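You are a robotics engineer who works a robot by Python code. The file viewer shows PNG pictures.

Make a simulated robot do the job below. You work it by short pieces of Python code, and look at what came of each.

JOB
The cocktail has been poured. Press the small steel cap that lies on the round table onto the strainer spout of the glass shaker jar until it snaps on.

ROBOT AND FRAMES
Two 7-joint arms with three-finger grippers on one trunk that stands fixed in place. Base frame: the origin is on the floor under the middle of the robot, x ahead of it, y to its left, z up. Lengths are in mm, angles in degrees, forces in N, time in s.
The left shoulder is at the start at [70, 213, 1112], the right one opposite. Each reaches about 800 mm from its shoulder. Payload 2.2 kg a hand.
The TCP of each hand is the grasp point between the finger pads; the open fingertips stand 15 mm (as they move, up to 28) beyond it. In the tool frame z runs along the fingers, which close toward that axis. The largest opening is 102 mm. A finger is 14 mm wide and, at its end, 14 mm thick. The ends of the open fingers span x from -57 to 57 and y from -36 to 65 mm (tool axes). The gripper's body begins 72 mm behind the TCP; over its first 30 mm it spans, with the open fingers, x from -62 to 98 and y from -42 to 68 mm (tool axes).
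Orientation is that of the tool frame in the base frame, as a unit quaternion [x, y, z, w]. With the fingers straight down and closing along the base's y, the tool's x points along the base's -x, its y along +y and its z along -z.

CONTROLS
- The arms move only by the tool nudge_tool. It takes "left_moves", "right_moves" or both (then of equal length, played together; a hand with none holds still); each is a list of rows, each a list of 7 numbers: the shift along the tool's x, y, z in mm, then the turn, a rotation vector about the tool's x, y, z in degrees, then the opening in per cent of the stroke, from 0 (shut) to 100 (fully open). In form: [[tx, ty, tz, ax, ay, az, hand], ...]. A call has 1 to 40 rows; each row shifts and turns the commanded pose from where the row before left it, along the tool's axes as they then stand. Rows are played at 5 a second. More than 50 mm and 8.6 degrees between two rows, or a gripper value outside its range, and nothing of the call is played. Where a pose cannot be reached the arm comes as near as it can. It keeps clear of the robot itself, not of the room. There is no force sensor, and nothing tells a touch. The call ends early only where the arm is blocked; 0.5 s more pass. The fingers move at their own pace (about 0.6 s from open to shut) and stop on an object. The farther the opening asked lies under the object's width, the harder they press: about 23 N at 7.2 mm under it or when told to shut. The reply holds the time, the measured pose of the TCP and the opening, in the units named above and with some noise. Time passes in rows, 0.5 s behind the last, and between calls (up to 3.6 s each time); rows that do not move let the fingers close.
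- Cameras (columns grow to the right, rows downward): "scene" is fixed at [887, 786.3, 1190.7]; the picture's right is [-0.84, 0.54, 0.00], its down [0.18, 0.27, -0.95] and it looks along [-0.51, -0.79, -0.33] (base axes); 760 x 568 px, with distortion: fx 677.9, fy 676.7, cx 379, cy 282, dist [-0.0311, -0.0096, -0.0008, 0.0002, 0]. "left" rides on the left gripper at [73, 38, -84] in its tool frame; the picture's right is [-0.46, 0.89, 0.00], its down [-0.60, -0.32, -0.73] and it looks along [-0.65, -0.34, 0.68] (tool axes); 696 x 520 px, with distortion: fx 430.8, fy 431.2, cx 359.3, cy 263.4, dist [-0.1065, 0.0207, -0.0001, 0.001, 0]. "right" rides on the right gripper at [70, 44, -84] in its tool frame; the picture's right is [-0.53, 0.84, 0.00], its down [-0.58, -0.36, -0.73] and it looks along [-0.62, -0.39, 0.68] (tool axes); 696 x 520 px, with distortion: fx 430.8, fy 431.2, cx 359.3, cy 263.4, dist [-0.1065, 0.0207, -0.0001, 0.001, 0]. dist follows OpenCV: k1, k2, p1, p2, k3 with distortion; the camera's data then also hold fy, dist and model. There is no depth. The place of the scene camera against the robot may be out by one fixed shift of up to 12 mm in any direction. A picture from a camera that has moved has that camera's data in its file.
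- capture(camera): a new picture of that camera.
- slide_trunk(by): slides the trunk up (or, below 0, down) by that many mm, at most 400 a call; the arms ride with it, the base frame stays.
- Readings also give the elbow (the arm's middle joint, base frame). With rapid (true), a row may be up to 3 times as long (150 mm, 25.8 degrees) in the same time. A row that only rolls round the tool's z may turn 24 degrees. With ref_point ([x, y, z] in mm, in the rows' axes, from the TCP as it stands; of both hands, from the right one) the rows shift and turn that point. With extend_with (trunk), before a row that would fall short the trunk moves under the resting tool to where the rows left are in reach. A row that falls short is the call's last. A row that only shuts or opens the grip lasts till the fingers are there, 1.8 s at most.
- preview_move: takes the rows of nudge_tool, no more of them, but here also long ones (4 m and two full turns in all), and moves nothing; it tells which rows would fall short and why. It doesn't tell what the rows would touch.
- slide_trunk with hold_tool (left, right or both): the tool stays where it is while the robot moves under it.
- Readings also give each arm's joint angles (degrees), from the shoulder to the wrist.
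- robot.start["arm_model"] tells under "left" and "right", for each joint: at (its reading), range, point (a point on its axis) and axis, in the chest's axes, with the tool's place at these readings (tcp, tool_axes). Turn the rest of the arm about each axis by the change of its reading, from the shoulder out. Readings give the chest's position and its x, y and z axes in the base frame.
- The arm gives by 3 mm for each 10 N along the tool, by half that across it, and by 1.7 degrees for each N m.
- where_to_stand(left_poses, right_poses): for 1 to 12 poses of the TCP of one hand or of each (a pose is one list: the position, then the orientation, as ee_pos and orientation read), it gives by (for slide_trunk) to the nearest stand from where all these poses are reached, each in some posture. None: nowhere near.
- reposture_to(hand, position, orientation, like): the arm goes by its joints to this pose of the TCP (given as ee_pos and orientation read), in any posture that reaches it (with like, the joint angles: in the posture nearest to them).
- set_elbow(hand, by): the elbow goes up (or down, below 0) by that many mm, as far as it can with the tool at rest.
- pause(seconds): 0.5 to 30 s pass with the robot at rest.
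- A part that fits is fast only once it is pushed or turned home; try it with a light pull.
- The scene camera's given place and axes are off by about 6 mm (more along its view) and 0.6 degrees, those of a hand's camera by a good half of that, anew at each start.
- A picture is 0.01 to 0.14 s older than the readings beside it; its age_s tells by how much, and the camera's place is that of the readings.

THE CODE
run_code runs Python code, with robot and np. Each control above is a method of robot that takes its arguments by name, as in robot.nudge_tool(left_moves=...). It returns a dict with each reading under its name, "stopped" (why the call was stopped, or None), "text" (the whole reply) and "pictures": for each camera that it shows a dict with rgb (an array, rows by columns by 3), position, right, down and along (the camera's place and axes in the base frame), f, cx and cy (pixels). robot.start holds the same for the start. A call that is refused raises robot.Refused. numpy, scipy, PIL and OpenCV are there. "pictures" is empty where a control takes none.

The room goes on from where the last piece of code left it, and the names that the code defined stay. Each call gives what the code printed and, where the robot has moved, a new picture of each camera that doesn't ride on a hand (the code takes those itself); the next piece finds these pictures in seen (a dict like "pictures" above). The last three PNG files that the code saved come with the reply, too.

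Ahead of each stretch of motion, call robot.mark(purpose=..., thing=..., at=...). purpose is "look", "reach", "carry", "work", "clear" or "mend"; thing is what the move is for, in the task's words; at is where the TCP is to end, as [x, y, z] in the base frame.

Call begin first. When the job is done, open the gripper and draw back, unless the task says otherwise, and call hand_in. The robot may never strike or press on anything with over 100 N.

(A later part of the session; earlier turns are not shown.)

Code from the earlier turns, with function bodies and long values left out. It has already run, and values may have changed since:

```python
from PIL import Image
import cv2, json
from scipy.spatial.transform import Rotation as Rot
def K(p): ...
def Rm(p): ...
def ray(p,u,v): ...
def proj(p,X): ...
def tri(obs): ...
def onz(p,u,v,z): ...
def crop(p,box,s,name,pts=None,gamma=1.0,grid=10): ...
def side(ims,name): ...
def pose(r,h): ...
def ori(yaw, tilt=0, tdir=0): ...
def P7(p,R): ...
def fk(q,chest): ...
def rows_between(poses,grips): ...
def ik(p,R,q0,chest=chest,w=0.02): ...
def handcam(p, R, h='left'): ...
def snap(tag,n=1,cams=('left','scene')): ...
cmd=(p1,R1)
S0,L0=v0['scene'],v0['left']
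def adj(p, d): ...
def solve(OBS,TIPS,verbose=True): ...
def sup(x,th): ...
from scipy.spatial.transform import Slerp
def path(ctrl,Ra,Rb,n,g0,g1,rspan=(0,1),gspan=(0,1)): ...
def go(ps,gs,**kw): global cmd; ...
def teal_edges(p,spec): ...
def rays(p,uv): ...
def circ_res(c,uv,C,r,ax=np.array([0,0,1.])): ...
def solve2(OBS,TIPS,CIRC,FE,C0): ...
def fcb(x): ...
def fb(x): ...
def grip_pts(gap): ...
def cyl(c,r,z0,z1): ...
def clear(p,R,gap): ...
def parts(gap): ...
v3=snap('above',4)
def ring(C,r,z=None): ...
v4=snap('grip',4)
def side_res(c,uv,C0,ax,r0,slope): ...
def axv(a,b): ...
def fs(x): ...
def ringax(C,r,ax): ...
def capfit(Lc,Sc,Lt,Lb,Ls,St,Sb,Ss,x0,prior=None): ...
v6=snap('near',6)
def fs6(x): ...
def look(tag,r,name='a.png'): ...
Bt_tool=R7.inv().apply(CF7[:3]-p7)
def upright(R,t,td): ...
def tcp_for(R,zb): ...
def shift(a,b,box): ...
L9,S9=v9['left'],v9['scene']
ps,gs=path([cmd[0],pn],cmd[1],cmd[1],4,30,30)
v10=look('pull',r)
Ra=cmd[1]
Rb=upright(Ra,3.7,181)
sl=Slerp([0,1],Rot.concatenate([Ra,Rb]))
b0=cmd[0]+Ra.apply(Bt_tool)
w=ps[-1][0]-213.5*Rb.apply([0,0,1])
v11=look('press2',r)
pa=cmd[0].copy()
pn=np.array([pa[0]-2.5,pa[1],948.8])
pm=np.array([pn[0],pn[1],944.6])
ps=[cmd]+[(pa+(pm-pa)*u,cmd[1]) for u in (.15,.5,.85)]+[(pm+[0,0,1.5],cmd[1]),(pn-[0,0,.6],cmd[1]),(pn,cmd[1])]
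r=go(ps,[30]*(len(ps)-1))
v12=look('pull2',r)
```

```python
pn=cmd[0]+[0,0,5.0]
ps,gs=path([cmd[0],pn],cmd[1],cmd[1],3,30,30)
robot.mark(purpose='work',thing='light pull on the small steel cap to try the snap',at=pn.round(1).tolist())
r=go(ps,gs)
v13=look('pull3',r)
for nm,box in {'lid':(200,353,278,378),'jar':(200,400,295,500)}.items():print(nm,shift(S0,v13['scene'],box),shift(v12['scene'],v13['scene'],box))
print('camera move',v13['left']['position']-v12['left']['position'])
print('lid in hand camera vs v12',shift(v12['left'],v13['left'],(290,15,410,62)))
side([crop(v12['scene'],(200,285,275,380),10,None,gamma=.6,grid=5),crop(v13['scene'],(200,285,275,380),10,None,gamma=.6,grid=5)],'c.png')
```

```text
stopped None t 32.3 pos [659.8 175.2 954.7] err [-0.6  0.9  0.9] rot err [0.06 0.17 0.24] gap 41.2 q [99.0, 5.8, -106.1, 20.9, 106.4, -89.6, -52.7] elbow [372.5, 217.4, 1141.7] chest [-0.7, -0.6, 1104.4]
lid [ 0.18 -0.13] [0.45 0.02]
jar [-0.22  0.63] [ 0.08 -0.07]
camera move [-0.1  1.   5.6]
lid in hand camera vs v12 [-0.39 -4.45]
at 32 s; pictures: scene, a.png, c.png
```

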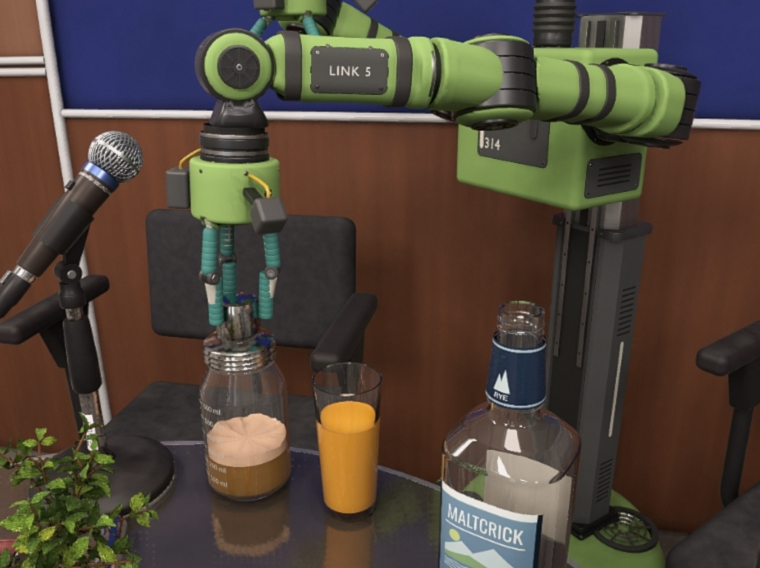

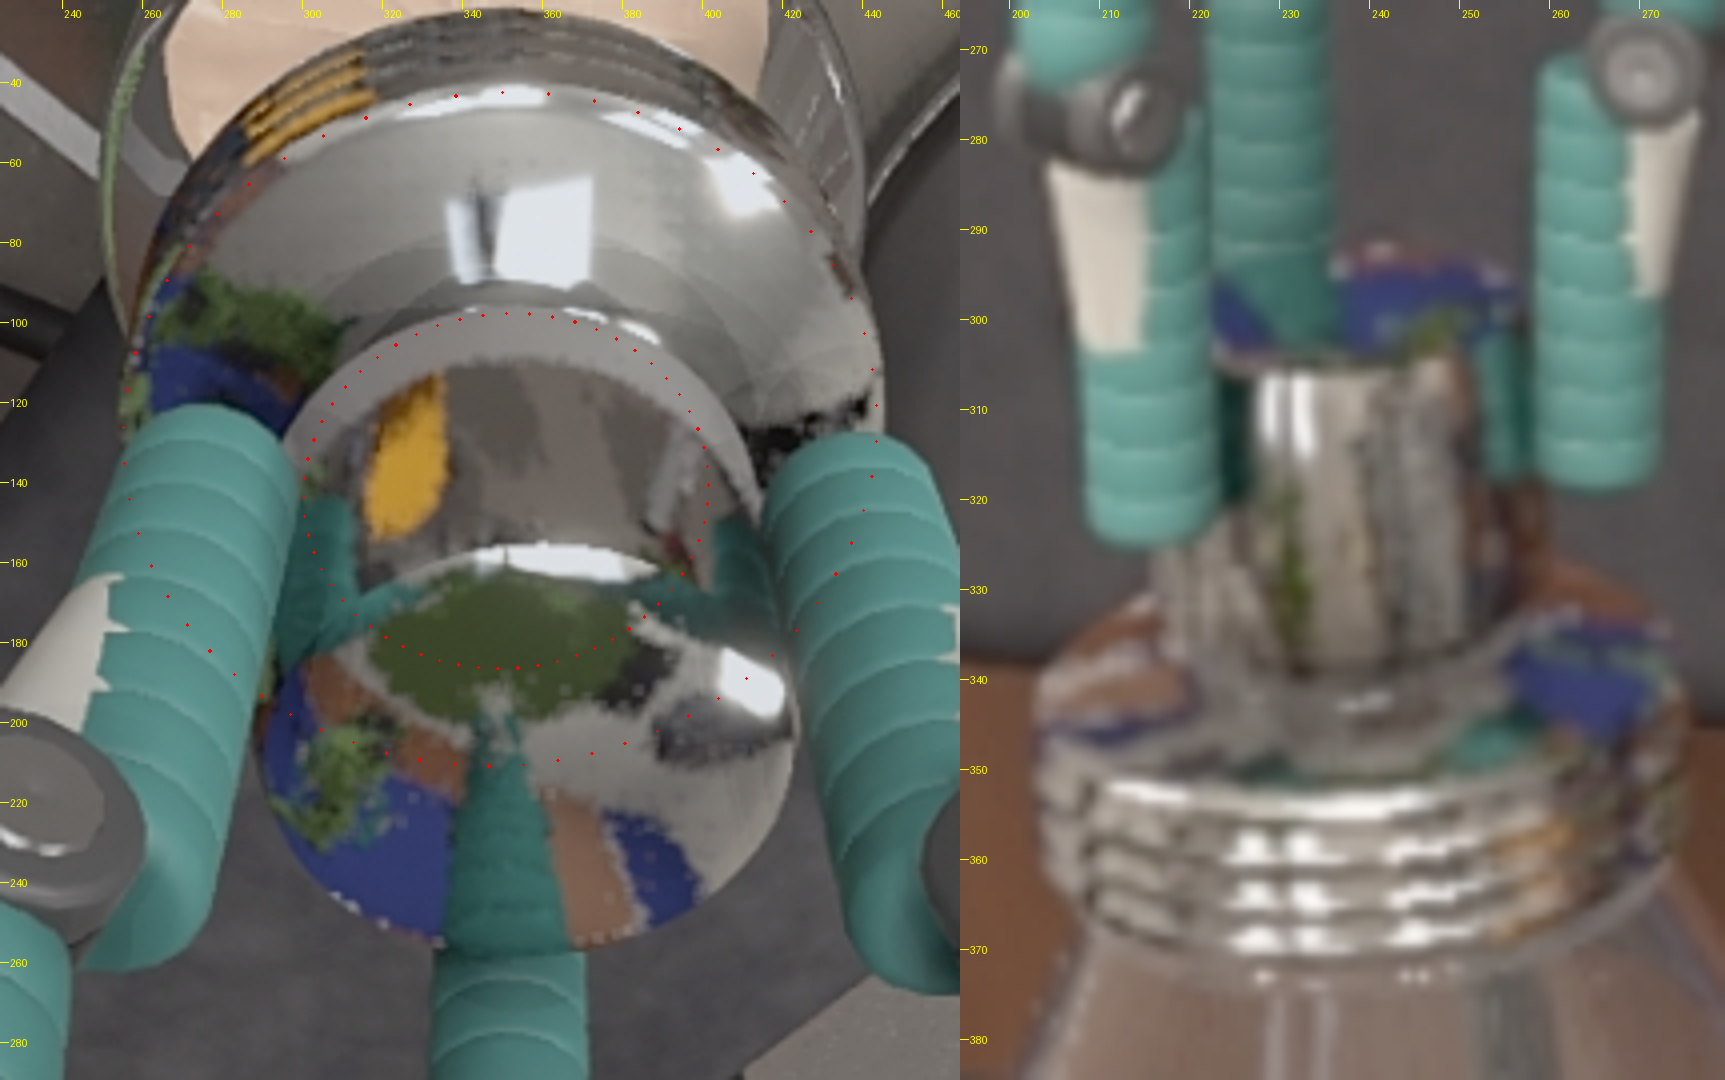

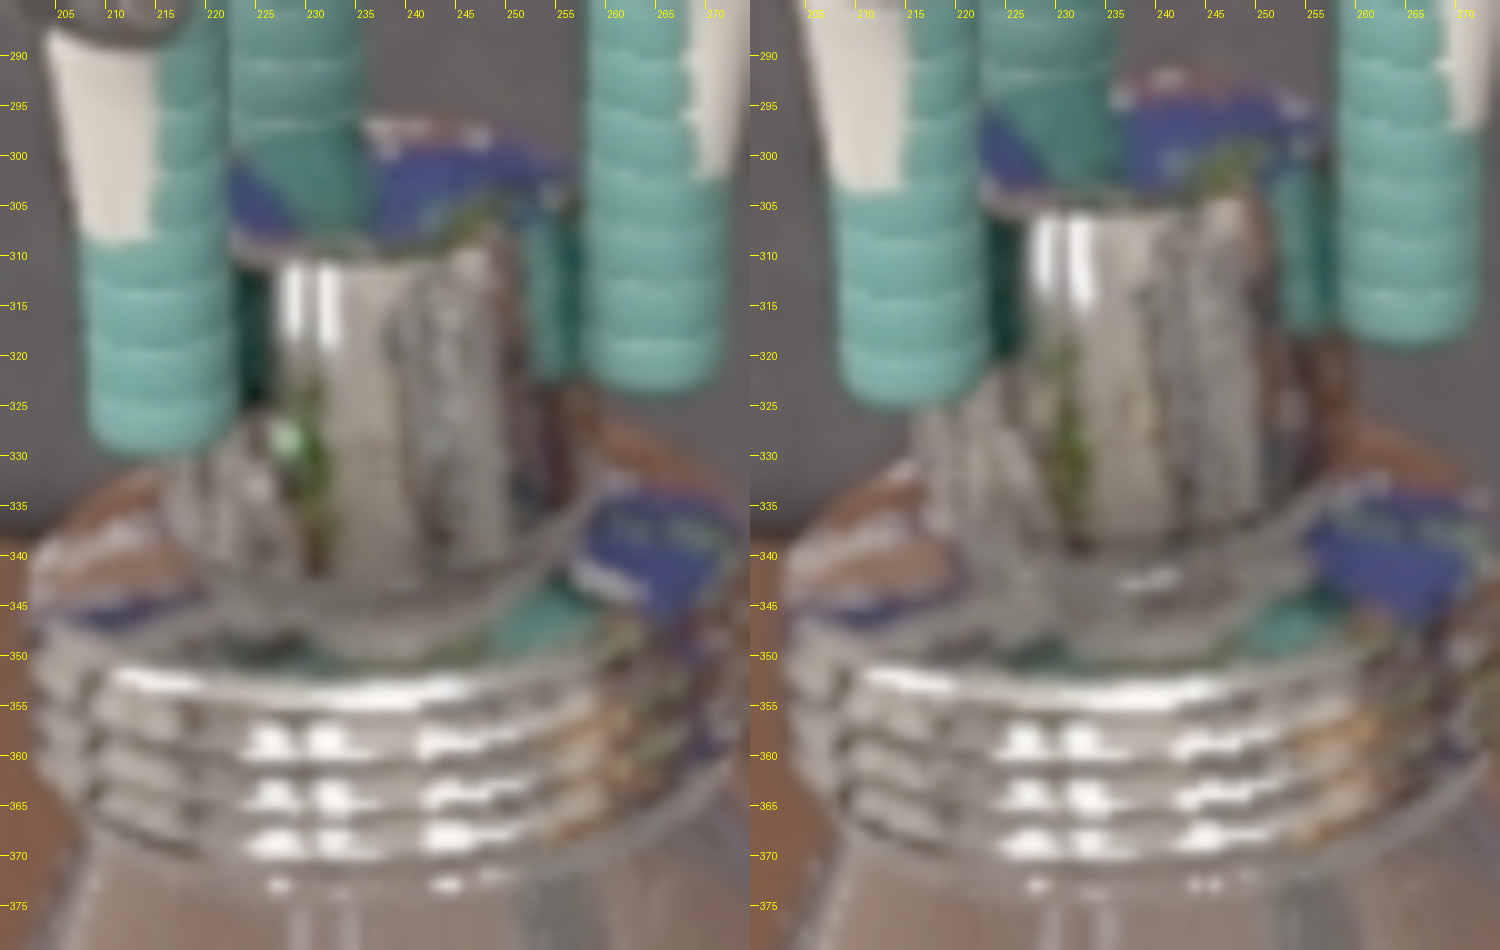

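```python
vs=[(v3,'v3',(330,120,390,180)),(v4,'v4',(342,160,402,220)),(v6,'v6',(342,160,402,220)),(v11,'v11',(355,158,415,218)),(v13,'v13',(355,158,415,218))]
side([crop(v['left'],b,6,None,gamma=.8,grid=10) for v,n,b in vs],'a.png')
crop(v13['left'],(275,75,440,270),6,'b.png',gamma=.7)
crop(v4['left'],(275,75,440,270),6,'c.png',gamma=.6)
```

```text
at 32 s; pictures: a.png, b.png, c.png
```

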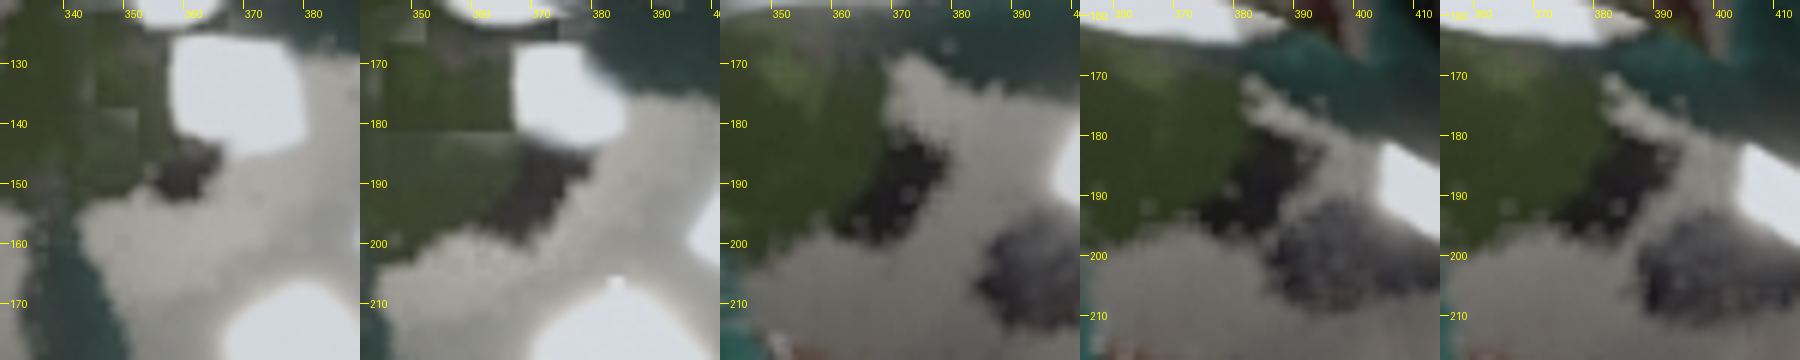

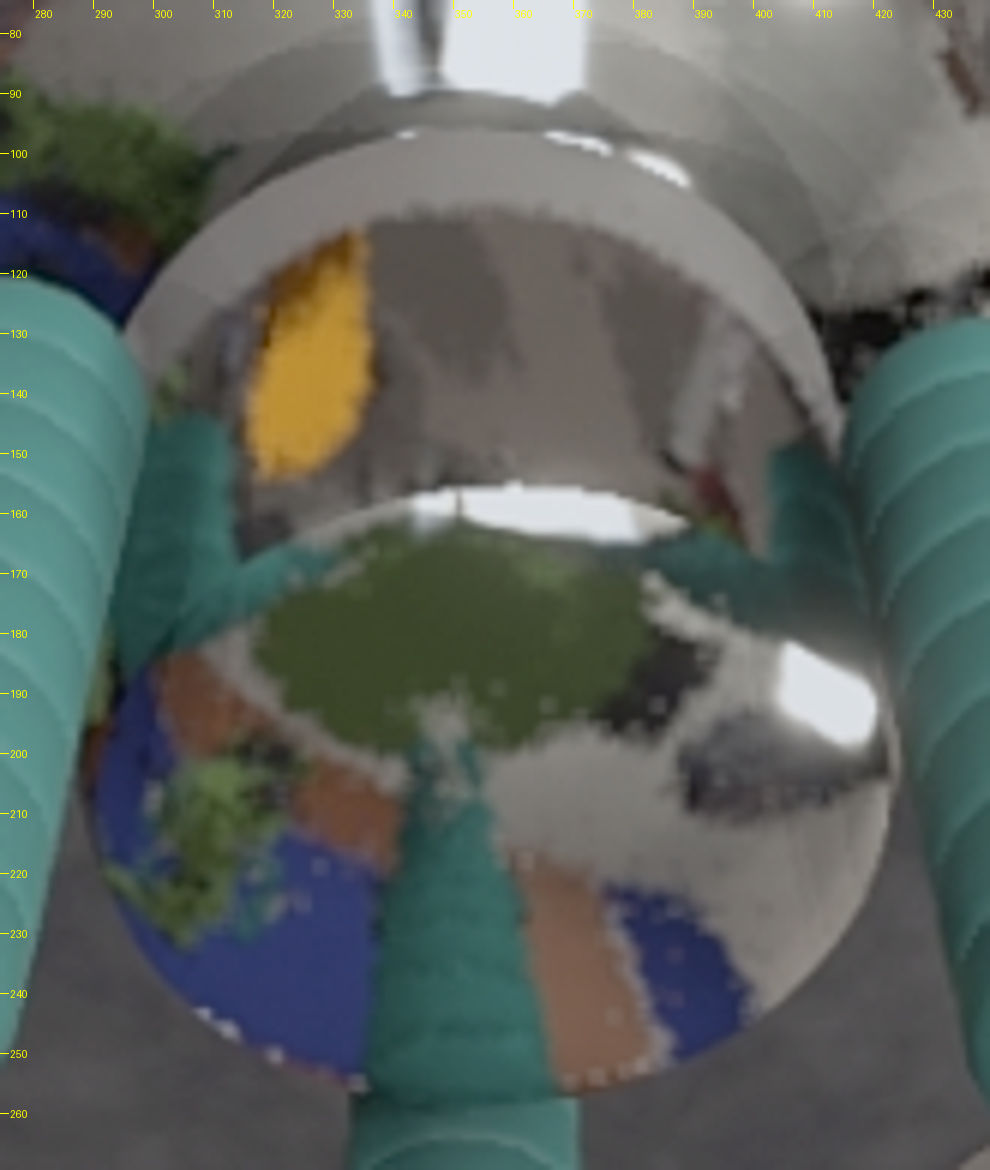

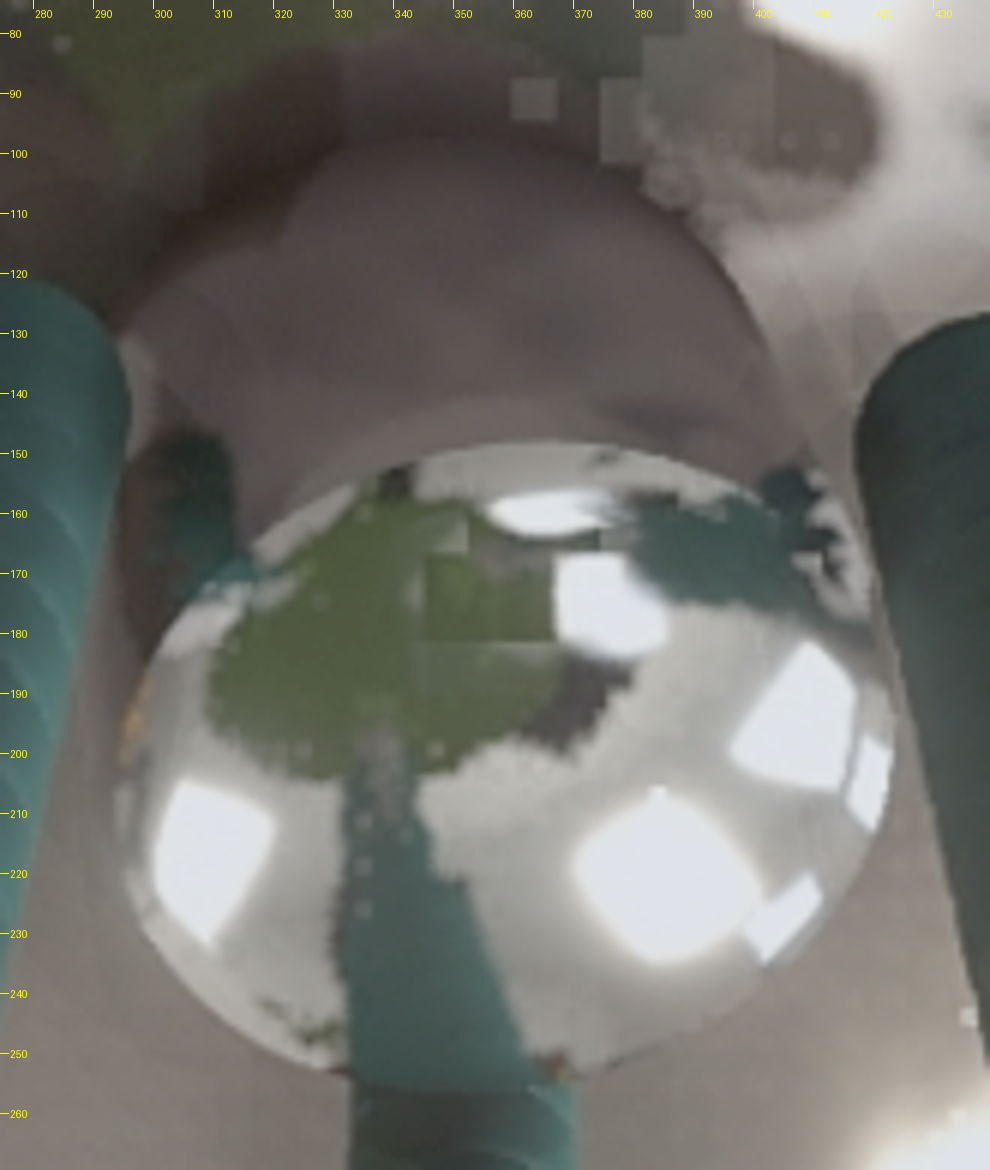

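```python
pa=cmd[0].copy();print(pa)
ps=[cmd]
for zc in (952.6,949.5,945,940,935,930.5,927,925,924.3,924.3,924.3):
    ps.append((np.array([pa[0]+0.135*max(0,948.5-zc),pa[1],zc]),cmd[1]))
w=ps[-1][0]-213.5*cmd[1].apply([0,0,1]);print('wrist dist',np.linalg.norm(w-[70,213,1104]))
robot.mark(purpose='work',thing='press the small steel cap onto the strainer spout',at=[660.5,174.3,943.0])
r=go(ps,[30]*(len(ps)-1))
v14=look('press3',r)
for nm,box in {'lid':(200,353,278,378),'jar':(200,400,295,500)}.items():print(nm,shift(S0,v14['scene'],box))
print('lid in hand camera vs press2',shift(v11['left'],v14['left'],(290,22,410,62)),'cap in hand',shift(v11['left'],v14['left'],(310,150,410,260)))
side([crop(v11['scene'],(200,285,275,380),10,None,gamma=.6,grid=5),crop(v14['scene'],(200,285,275,380),10,None,gamma=.6,grid=5)],'c.png')
```

```text
[660.35325568 174.33704076 953.8       ]
wrist dist 582.1047275856043
stopped None t 34.6 pos [660.1 173.3 937.5] err [-3.5 -1.  13.2] rot err [-0.32  0.01  0.38] gap 40.9 q [96.3, 3.6, -105.3, 15.8, 105.5, -88.5, -55.1] elbow [369.3, 204.4, 1130.9] chest [-3.2, -0.3, 1104.4]
lid [-0.66 -0.27]
jar [-0.48  0.32]
lid in hand camera vs press2 [0.98 8.21] cap in hand [ 2.9  19.29]
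at 35 s; pictures: scene, a.png, c.png
```

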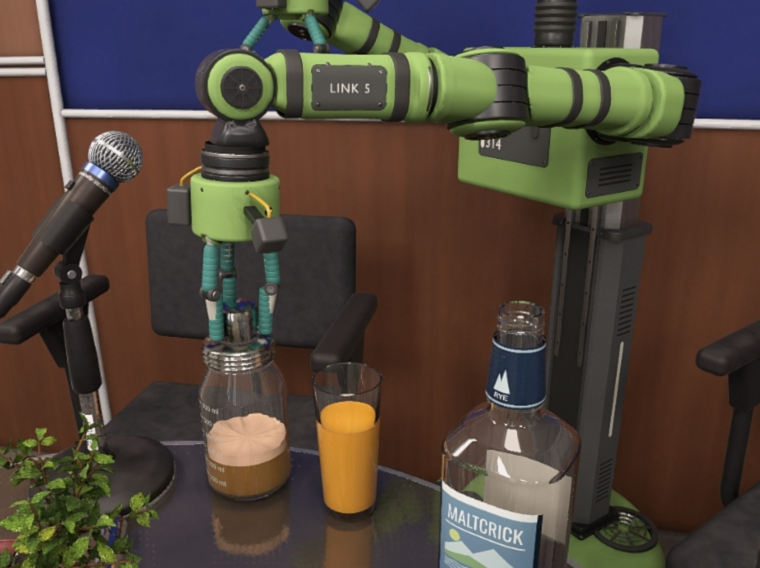

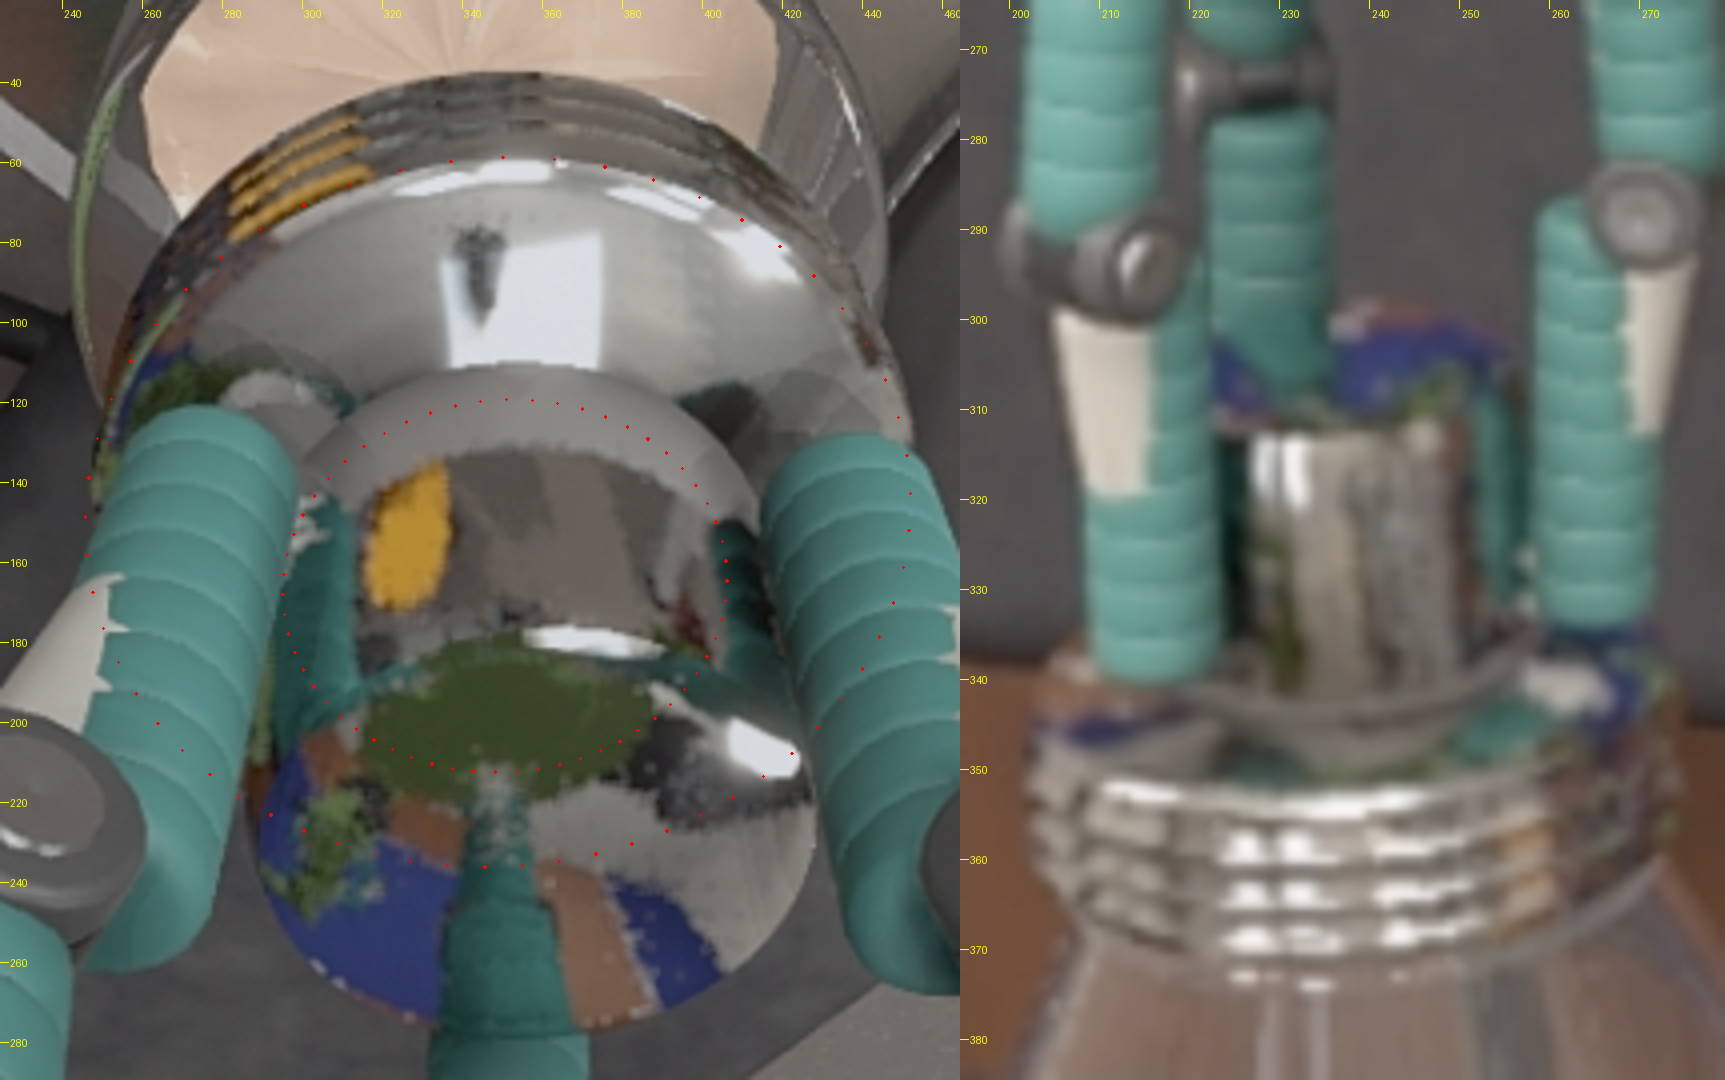

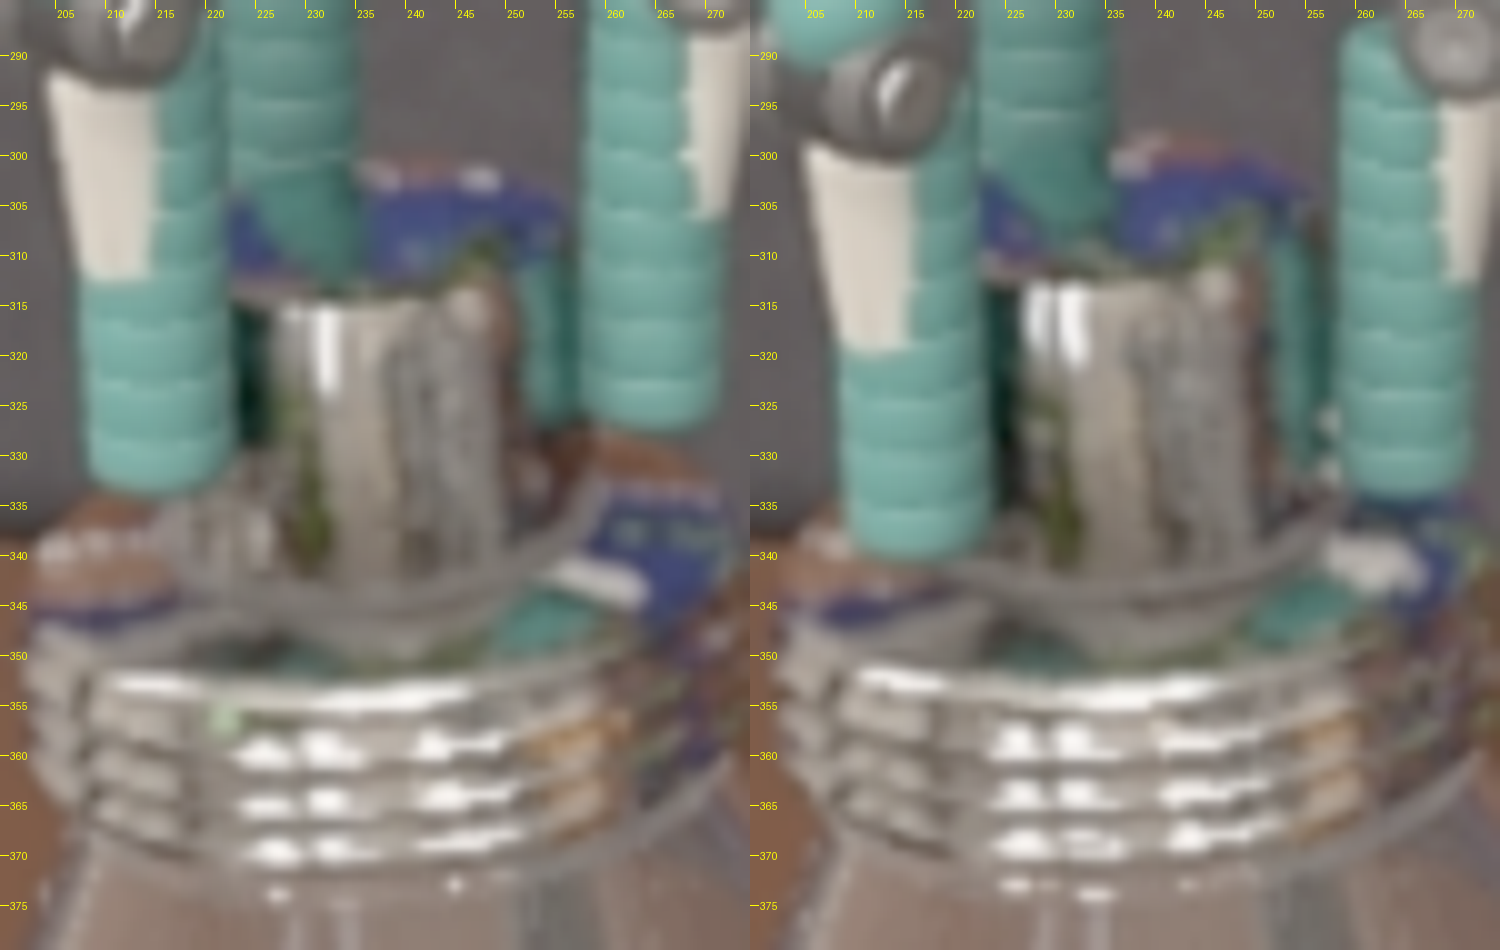

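```python
def track(a,b,box,g0=(0,0)):
    g=lambda p:cv2.cvtColor(p['rgb'],cv2.COLOR_RGB2GRAY).astype(np.float32)
    A=g(a)[box[1]:box[3],box[0]:box[2]];Bm=g(b)
    m=cv2.matchTemplate(Bm[box[1]-25:box[3]+25,box[0]-8:box[2]+8],A,cv2.TM_CCOEFF_NORMED);j,i=np.unravel_index(m.argmax(),m.shape)
    W=np.array([[1,0,box[0]+i-8],[0,1,box[1]+j-25]],np.float32)
    cc,W=cv2.findTransformECC(A,Bm,W,cv2.MOTION_TRANSLATION,(3,200,1e-6),None,1);return (W[:,2]-box[:2]).round(2)
KB=(256,262,284,300)   # right knuckle as it stood in v12
for n,v,zc in [('v11',v11,932.0),('v12',v12,948.8),('v13',v13,953.8),('v14',v14,924.3)]:
    d=track(v12['scene'],v['scene'],KB);print(n,d,'deflection mm',round(-d[1]/0.95-(zc-948.8),2))
pa=cmd[0].copy();x0=660.35
ps=[cmd]+[(np.array([x0+0.2*max(0,939.5-zc),pa[1],zc]),cmd[1]) for zc in (926,930,935,938.7,940.3,940.7)]
robot.mark(purpose='work',thing='light pull on the small steel cap to try the snap',at=ps[-1][0].round(1).tolist())
r=go(ps,[30]*(len(ps)-1))
v15=look('pull4',r)
d=track(v12['scene'],v15['scene'],KB);print('v15',d,'deflection mm',round(-d[1]/0.95-(940.7-948.8),2))
for nm,box in {'lid':(200,353,278,378),'jar':(200,400,295,500)}.items():print(nm,shift(S0,v15['scene'],box))
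print('lid in hand camera vs press3',shift(v14['left'],v15['left'],(290,28,410,70)),'cap in hand',shift(v14['left'],v15['left'],(310,170,410,280)))
side([crop(v14['scene'],(200,285,275,380),10,None,gamma=.6,grid=5),crop(v15['scene'],(200,285,275,380),10,None,gamma=.6,grid=5)],'c.png')
```

```text
v11 [-0.16  3.97] deflection mm 12.62
v12 [0. 0.] deflection mm -0.0
v13 [ 0.37 -5.06] deflection mm 0.33
v14 [ 0.08 10.84] deflection mm 13.09
stopped None t 35.9 pos [661.5 173.6 936.7] err [ 1.1 -0.7 -4. ] rot err [-0.13  0.3   0.23] gap 40.9 q [97.6, 6.9, -105.0, 23.2, 104.9, -88.1, -51.4] elbow [369.2, 219.7, 1136.5] chest [1.3, -0.0, 1104.1]
v15 [ 0.54 10.21] deflection mm -2.65
lid [ 0.31 -0.44]
jar [0.53 0.41]
lid in hand camera vs press3 [ 0.27 -0.07] cap in hand [ 0.21 -0.15]
at 36 s; pictures: scene, a.png, c.png
```

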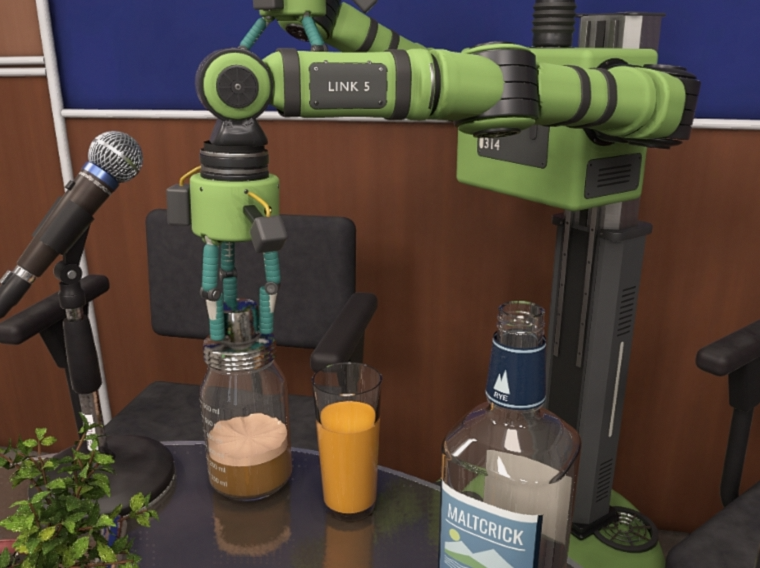

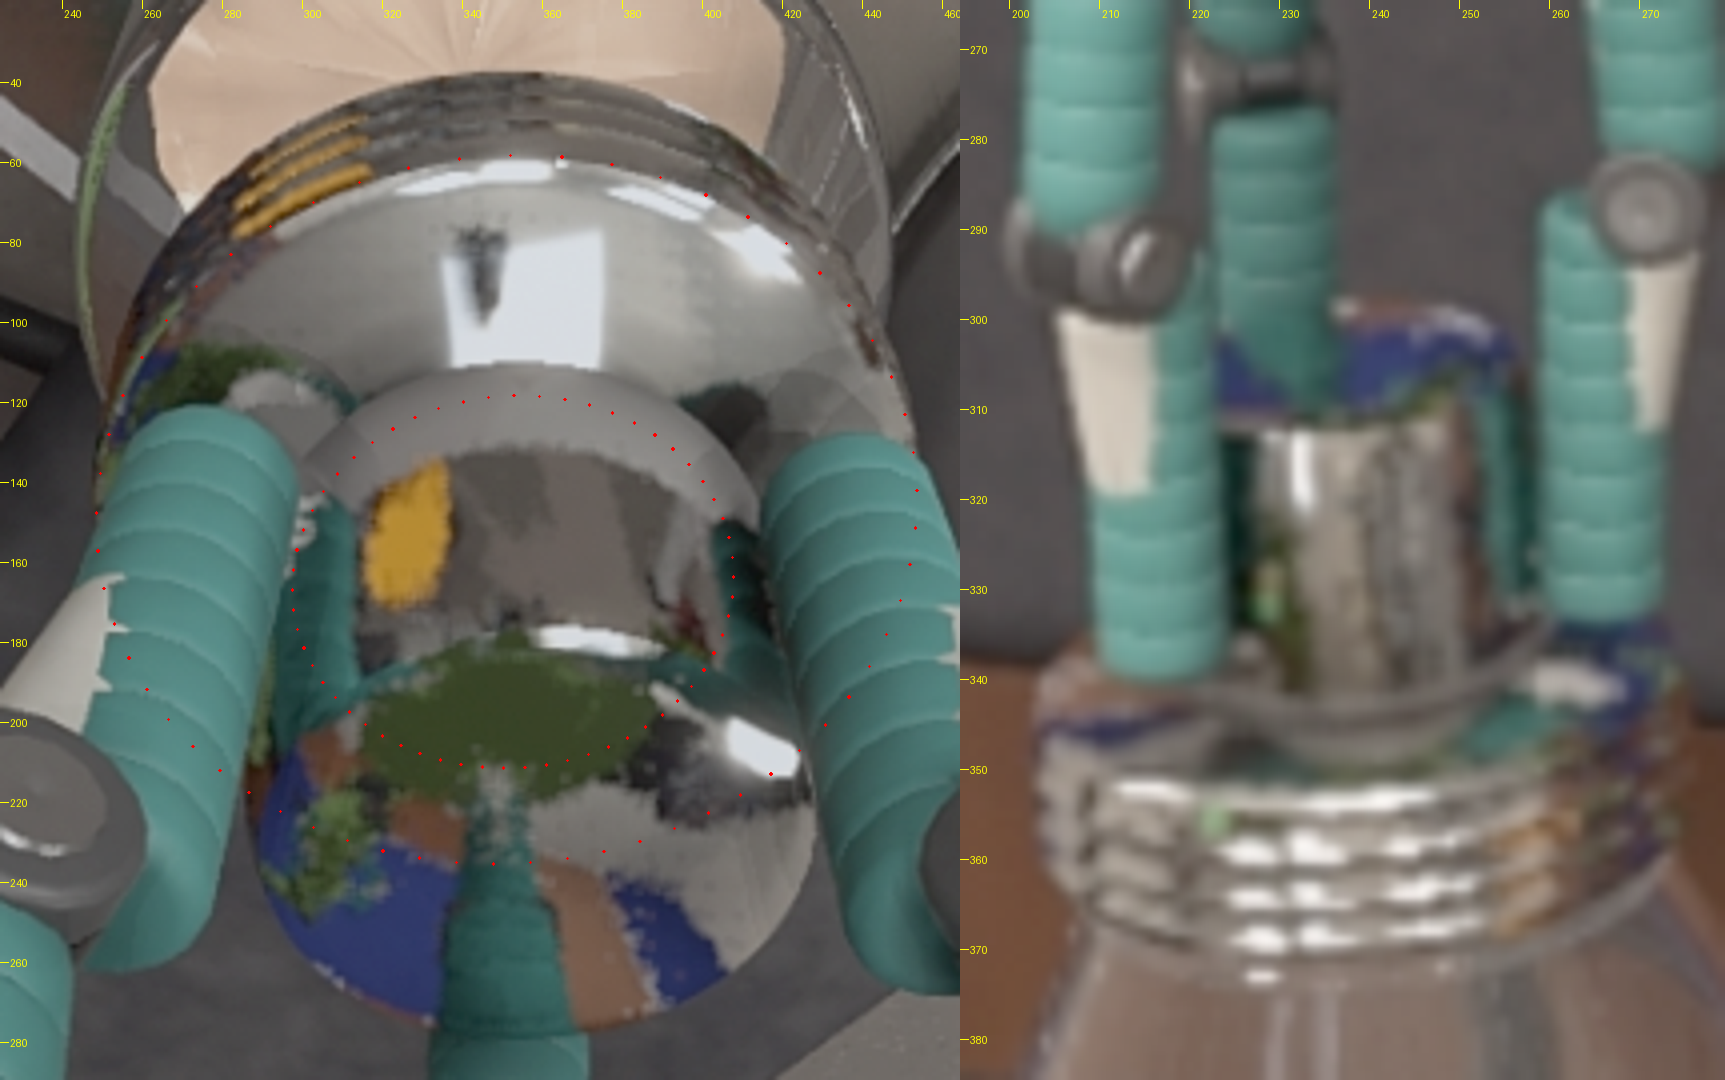

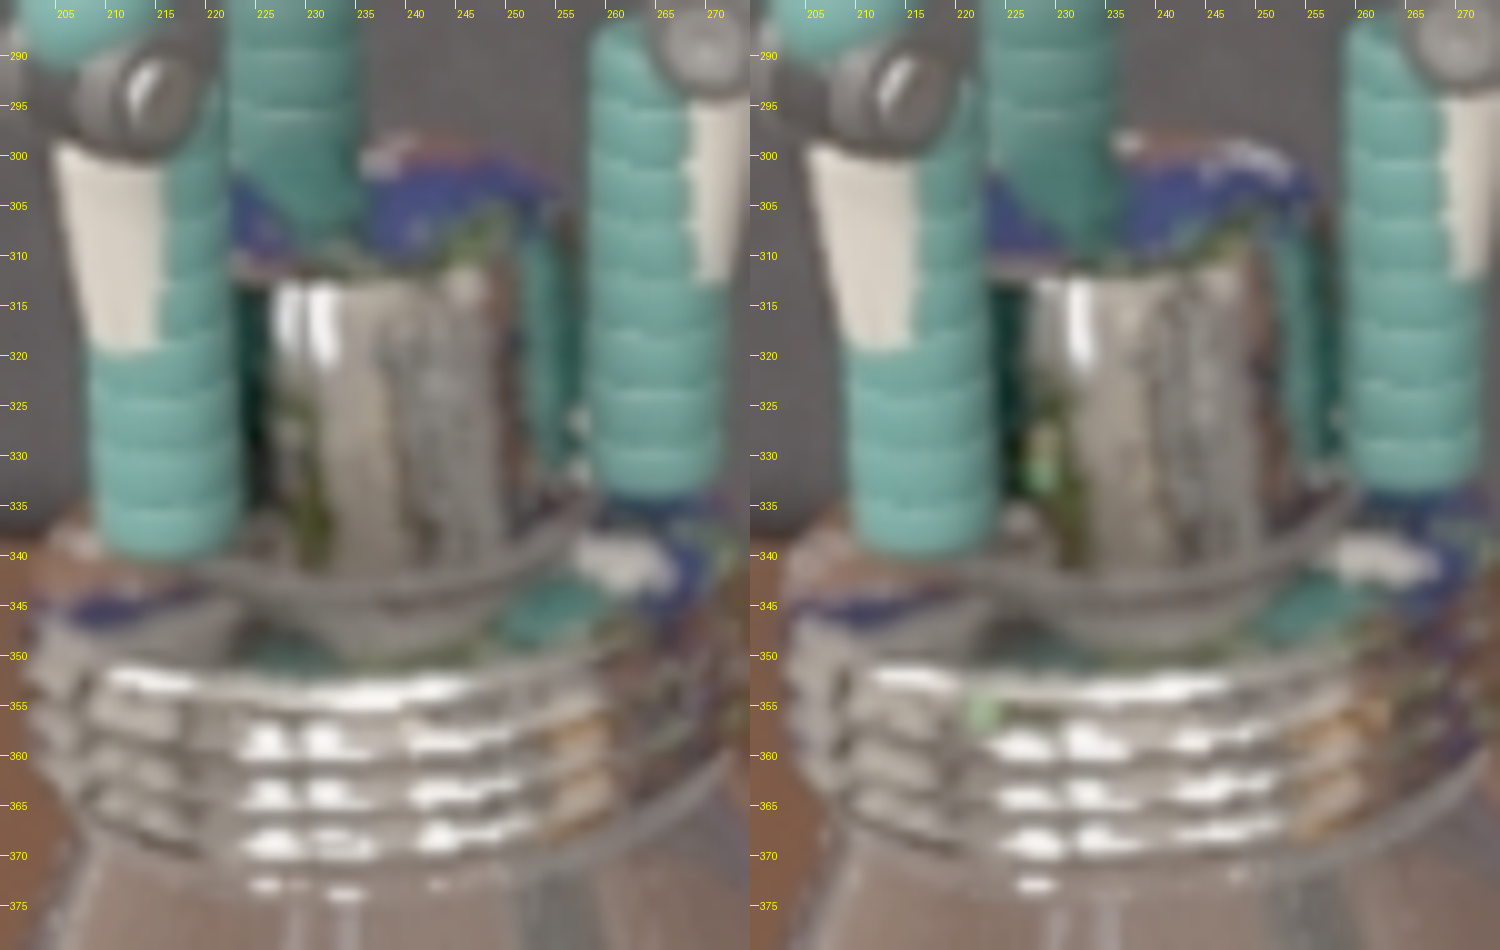

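```python
pa,Ra=cmd;pnz=np.array([pa[0],pa[1],937.9])
pe=np.array([565,200,1055.]);Re=upright(Ra,12,181)
ps2,gs2=path([pnz,pnz+[-6,0,45],pnz+[-18,3,95],pe],Ra,Re,11,72,100,rspan=(0,.55),gspan=(.3,1))
ps=[cmd,(pnz,Ra),(pnz,Ra),(pnz,Ra),(pnz,Ra)]+ps2[1:];gs=[30,30,55,72]+gs2
for (p,R),g in zip(ps[1:],gs):
    tip=p+R.apply([0,0,27]);w=p-213.5*R.apply([0,0,1])
    print(p.round(0),'tip off',(tip-[662.8,175.5,938]).round(0),'gap',round(g),'wrist',np.linalg.norm(w-[70,213,1104]).round(1))
t=robot.preview_move(left_moves=rows_between(ps,gs))['text'];print(t)
if 'every row' in t:
    robot.mark(purpose='clear',thing='small steel cap',at=pe.tolist())
    r=go(ps,gs)
    v16=snap('end',6);v16['m']=r
    for nm,box in {'lid':(200,353,278,378),'jar':(200,400,295,500),'glass':(310,420,385,515),'bottle':(436,490,560,566),'mic':(60,130,145,230),'plant':(10,440,150,560)}.items():print(nm,shift(S0,v16['scene'],box))
    side([crop(S0,(195,285,280,385),9,None,gamma=.7,grid=5),crop(v16['scene'],(195,285,280,385),9,None,gamma=.7,grid=5)],'c.png')
    Image.fromarray(v16['left']['rgb']).resize((1392,1040),Image.LANCZOS).save('a.png')
```

```text
[660. 174. 938.] tip off [ -1.  -1. -27.] gap 30 wrist 579.8
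[660. 174. 938.] tip off [ -1.  -1. -27.] gap 30 wrist 579.8
[660. 174. 938.] tip off [ -1.  -1. -27.] gap 55 wrist 579.8
[660. 174. 938.] tip off [ -1.  -1. -27.] gap 72 wrist 579.8
[660. 174. 941.] tip off [ -1.  -1. -24.] gap 72 wrist 577.6
[658. 174. 951.] tip off [ -2.  -1. -14.] gap 72 wrist 571.5
[655. 175. 966.] tip off [-4. -1.  1.] gap 72 wrist 562.6
[650. 176. 985.] tip off [-9.  1. 20.] gap 75 wrist 551.9
[ 640.  179. 1005.] tip off [-18.   3.  40.] gap 78 wrist 539.9
[ 625.  183. 1023.] tip off [-32.   7.  58.] gap 82 wrist 527.2
[ 608.  188. 1036.] tip off [-50.  12.  72.] gap 85 wrist 513.8
[ 591.  192. 1046.] tip off [-66.  17.  81.] gap 89 wrist 500.1
[ 577.  196. 1051.] tip off [-80.  21.  87.] gap 93 wrist 488.6
[ 568.  199. 1054.] tip off [-89.  24.  90.] gap 96 wrist 481.0
[ 565.  200. 1055.] tip off [-92.  25.  91.] gap 100 wrist 478.3
every row is in reach
stopped None t 40.0 pos [ 564.8  201.2 1054.9] err [-0.2  1.2 -0.1] rot err [-0.01  0.03 -0.15] gap 99.5 q [119.3, 36.2, -106.6, 81.8, 104.6, -86.2, -24.3] elbow [300.3, 370.4, 1228.6] chest [0.6, 0.0, 1108.7]
lid [-0.36  0.27]
jar [-0.27  0.95]
glass [ 0. -0.]
bottle [-0.01 -0.01]
mic [-0. -0.]
plant [ 0.   -0.01]
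at 40 s; pictures: scene, c.png, a.png
```

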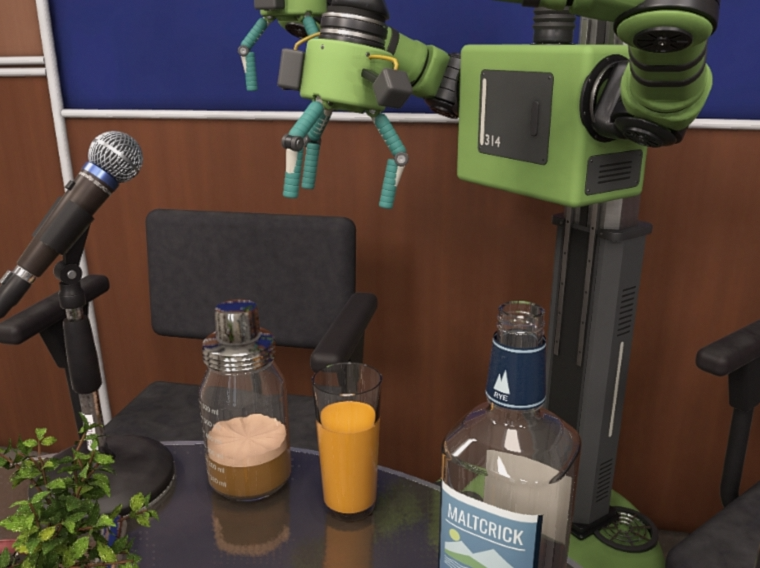

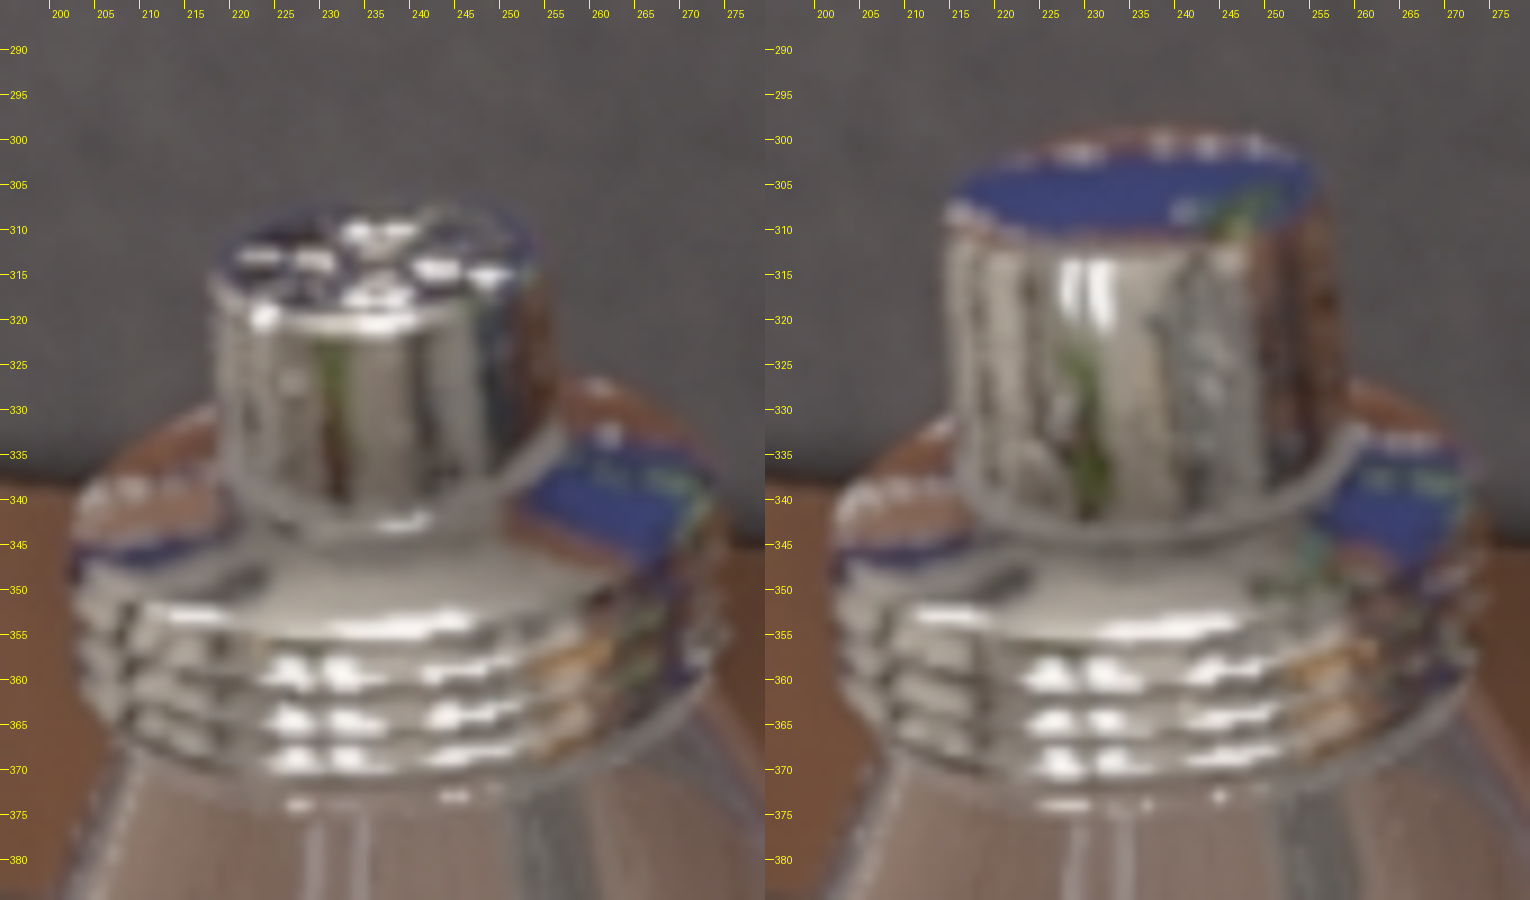

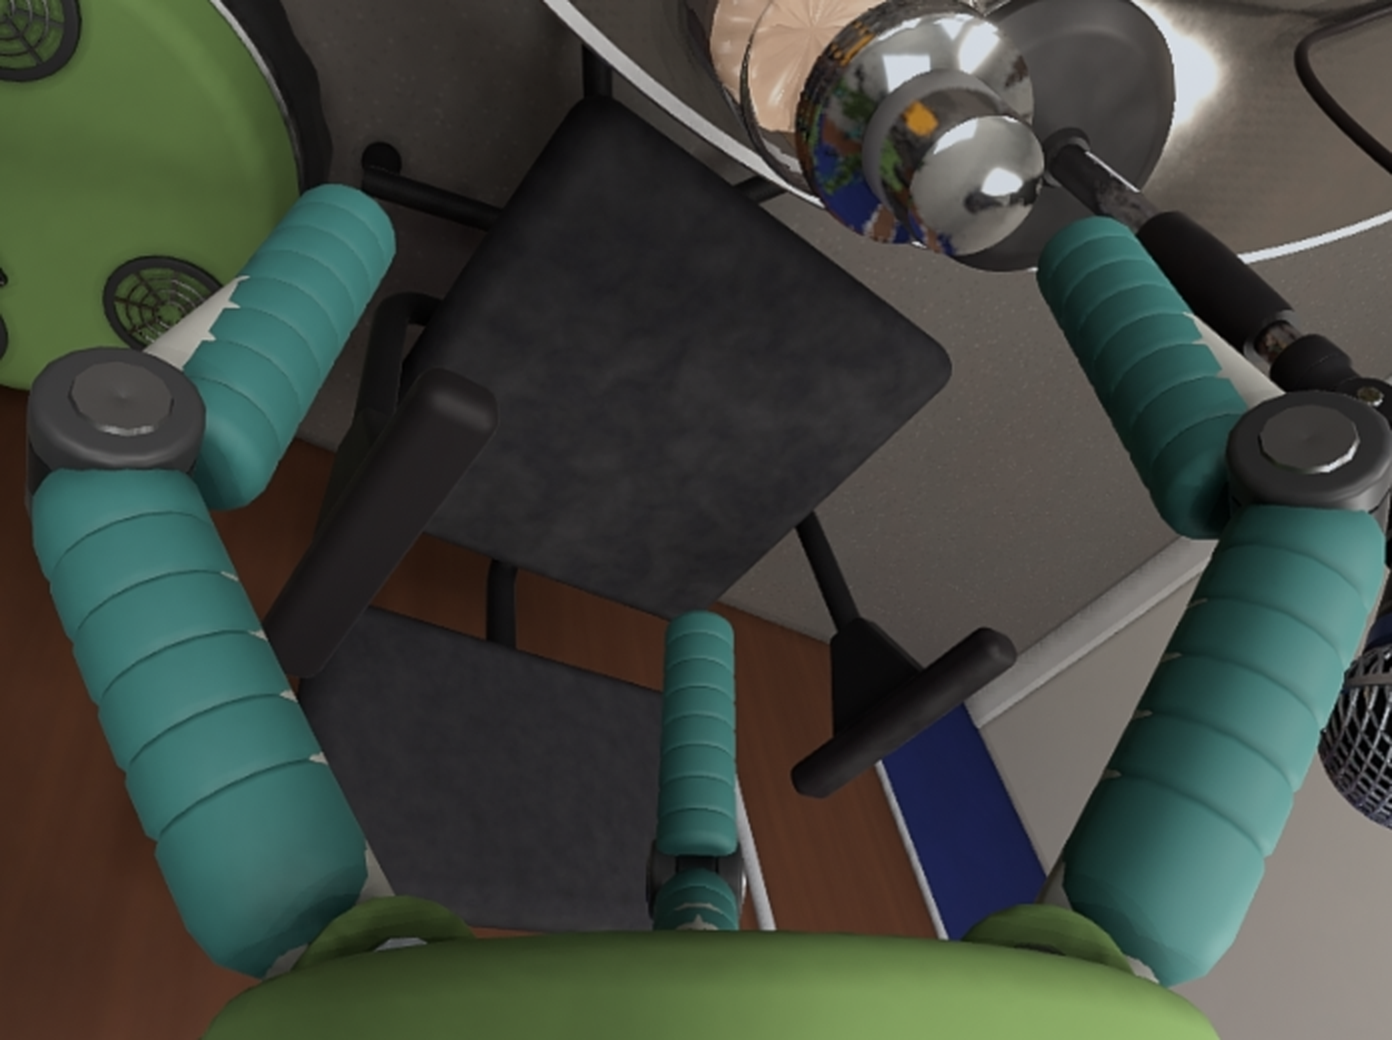

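Request:
hand_in()

```text
Handed in.
```

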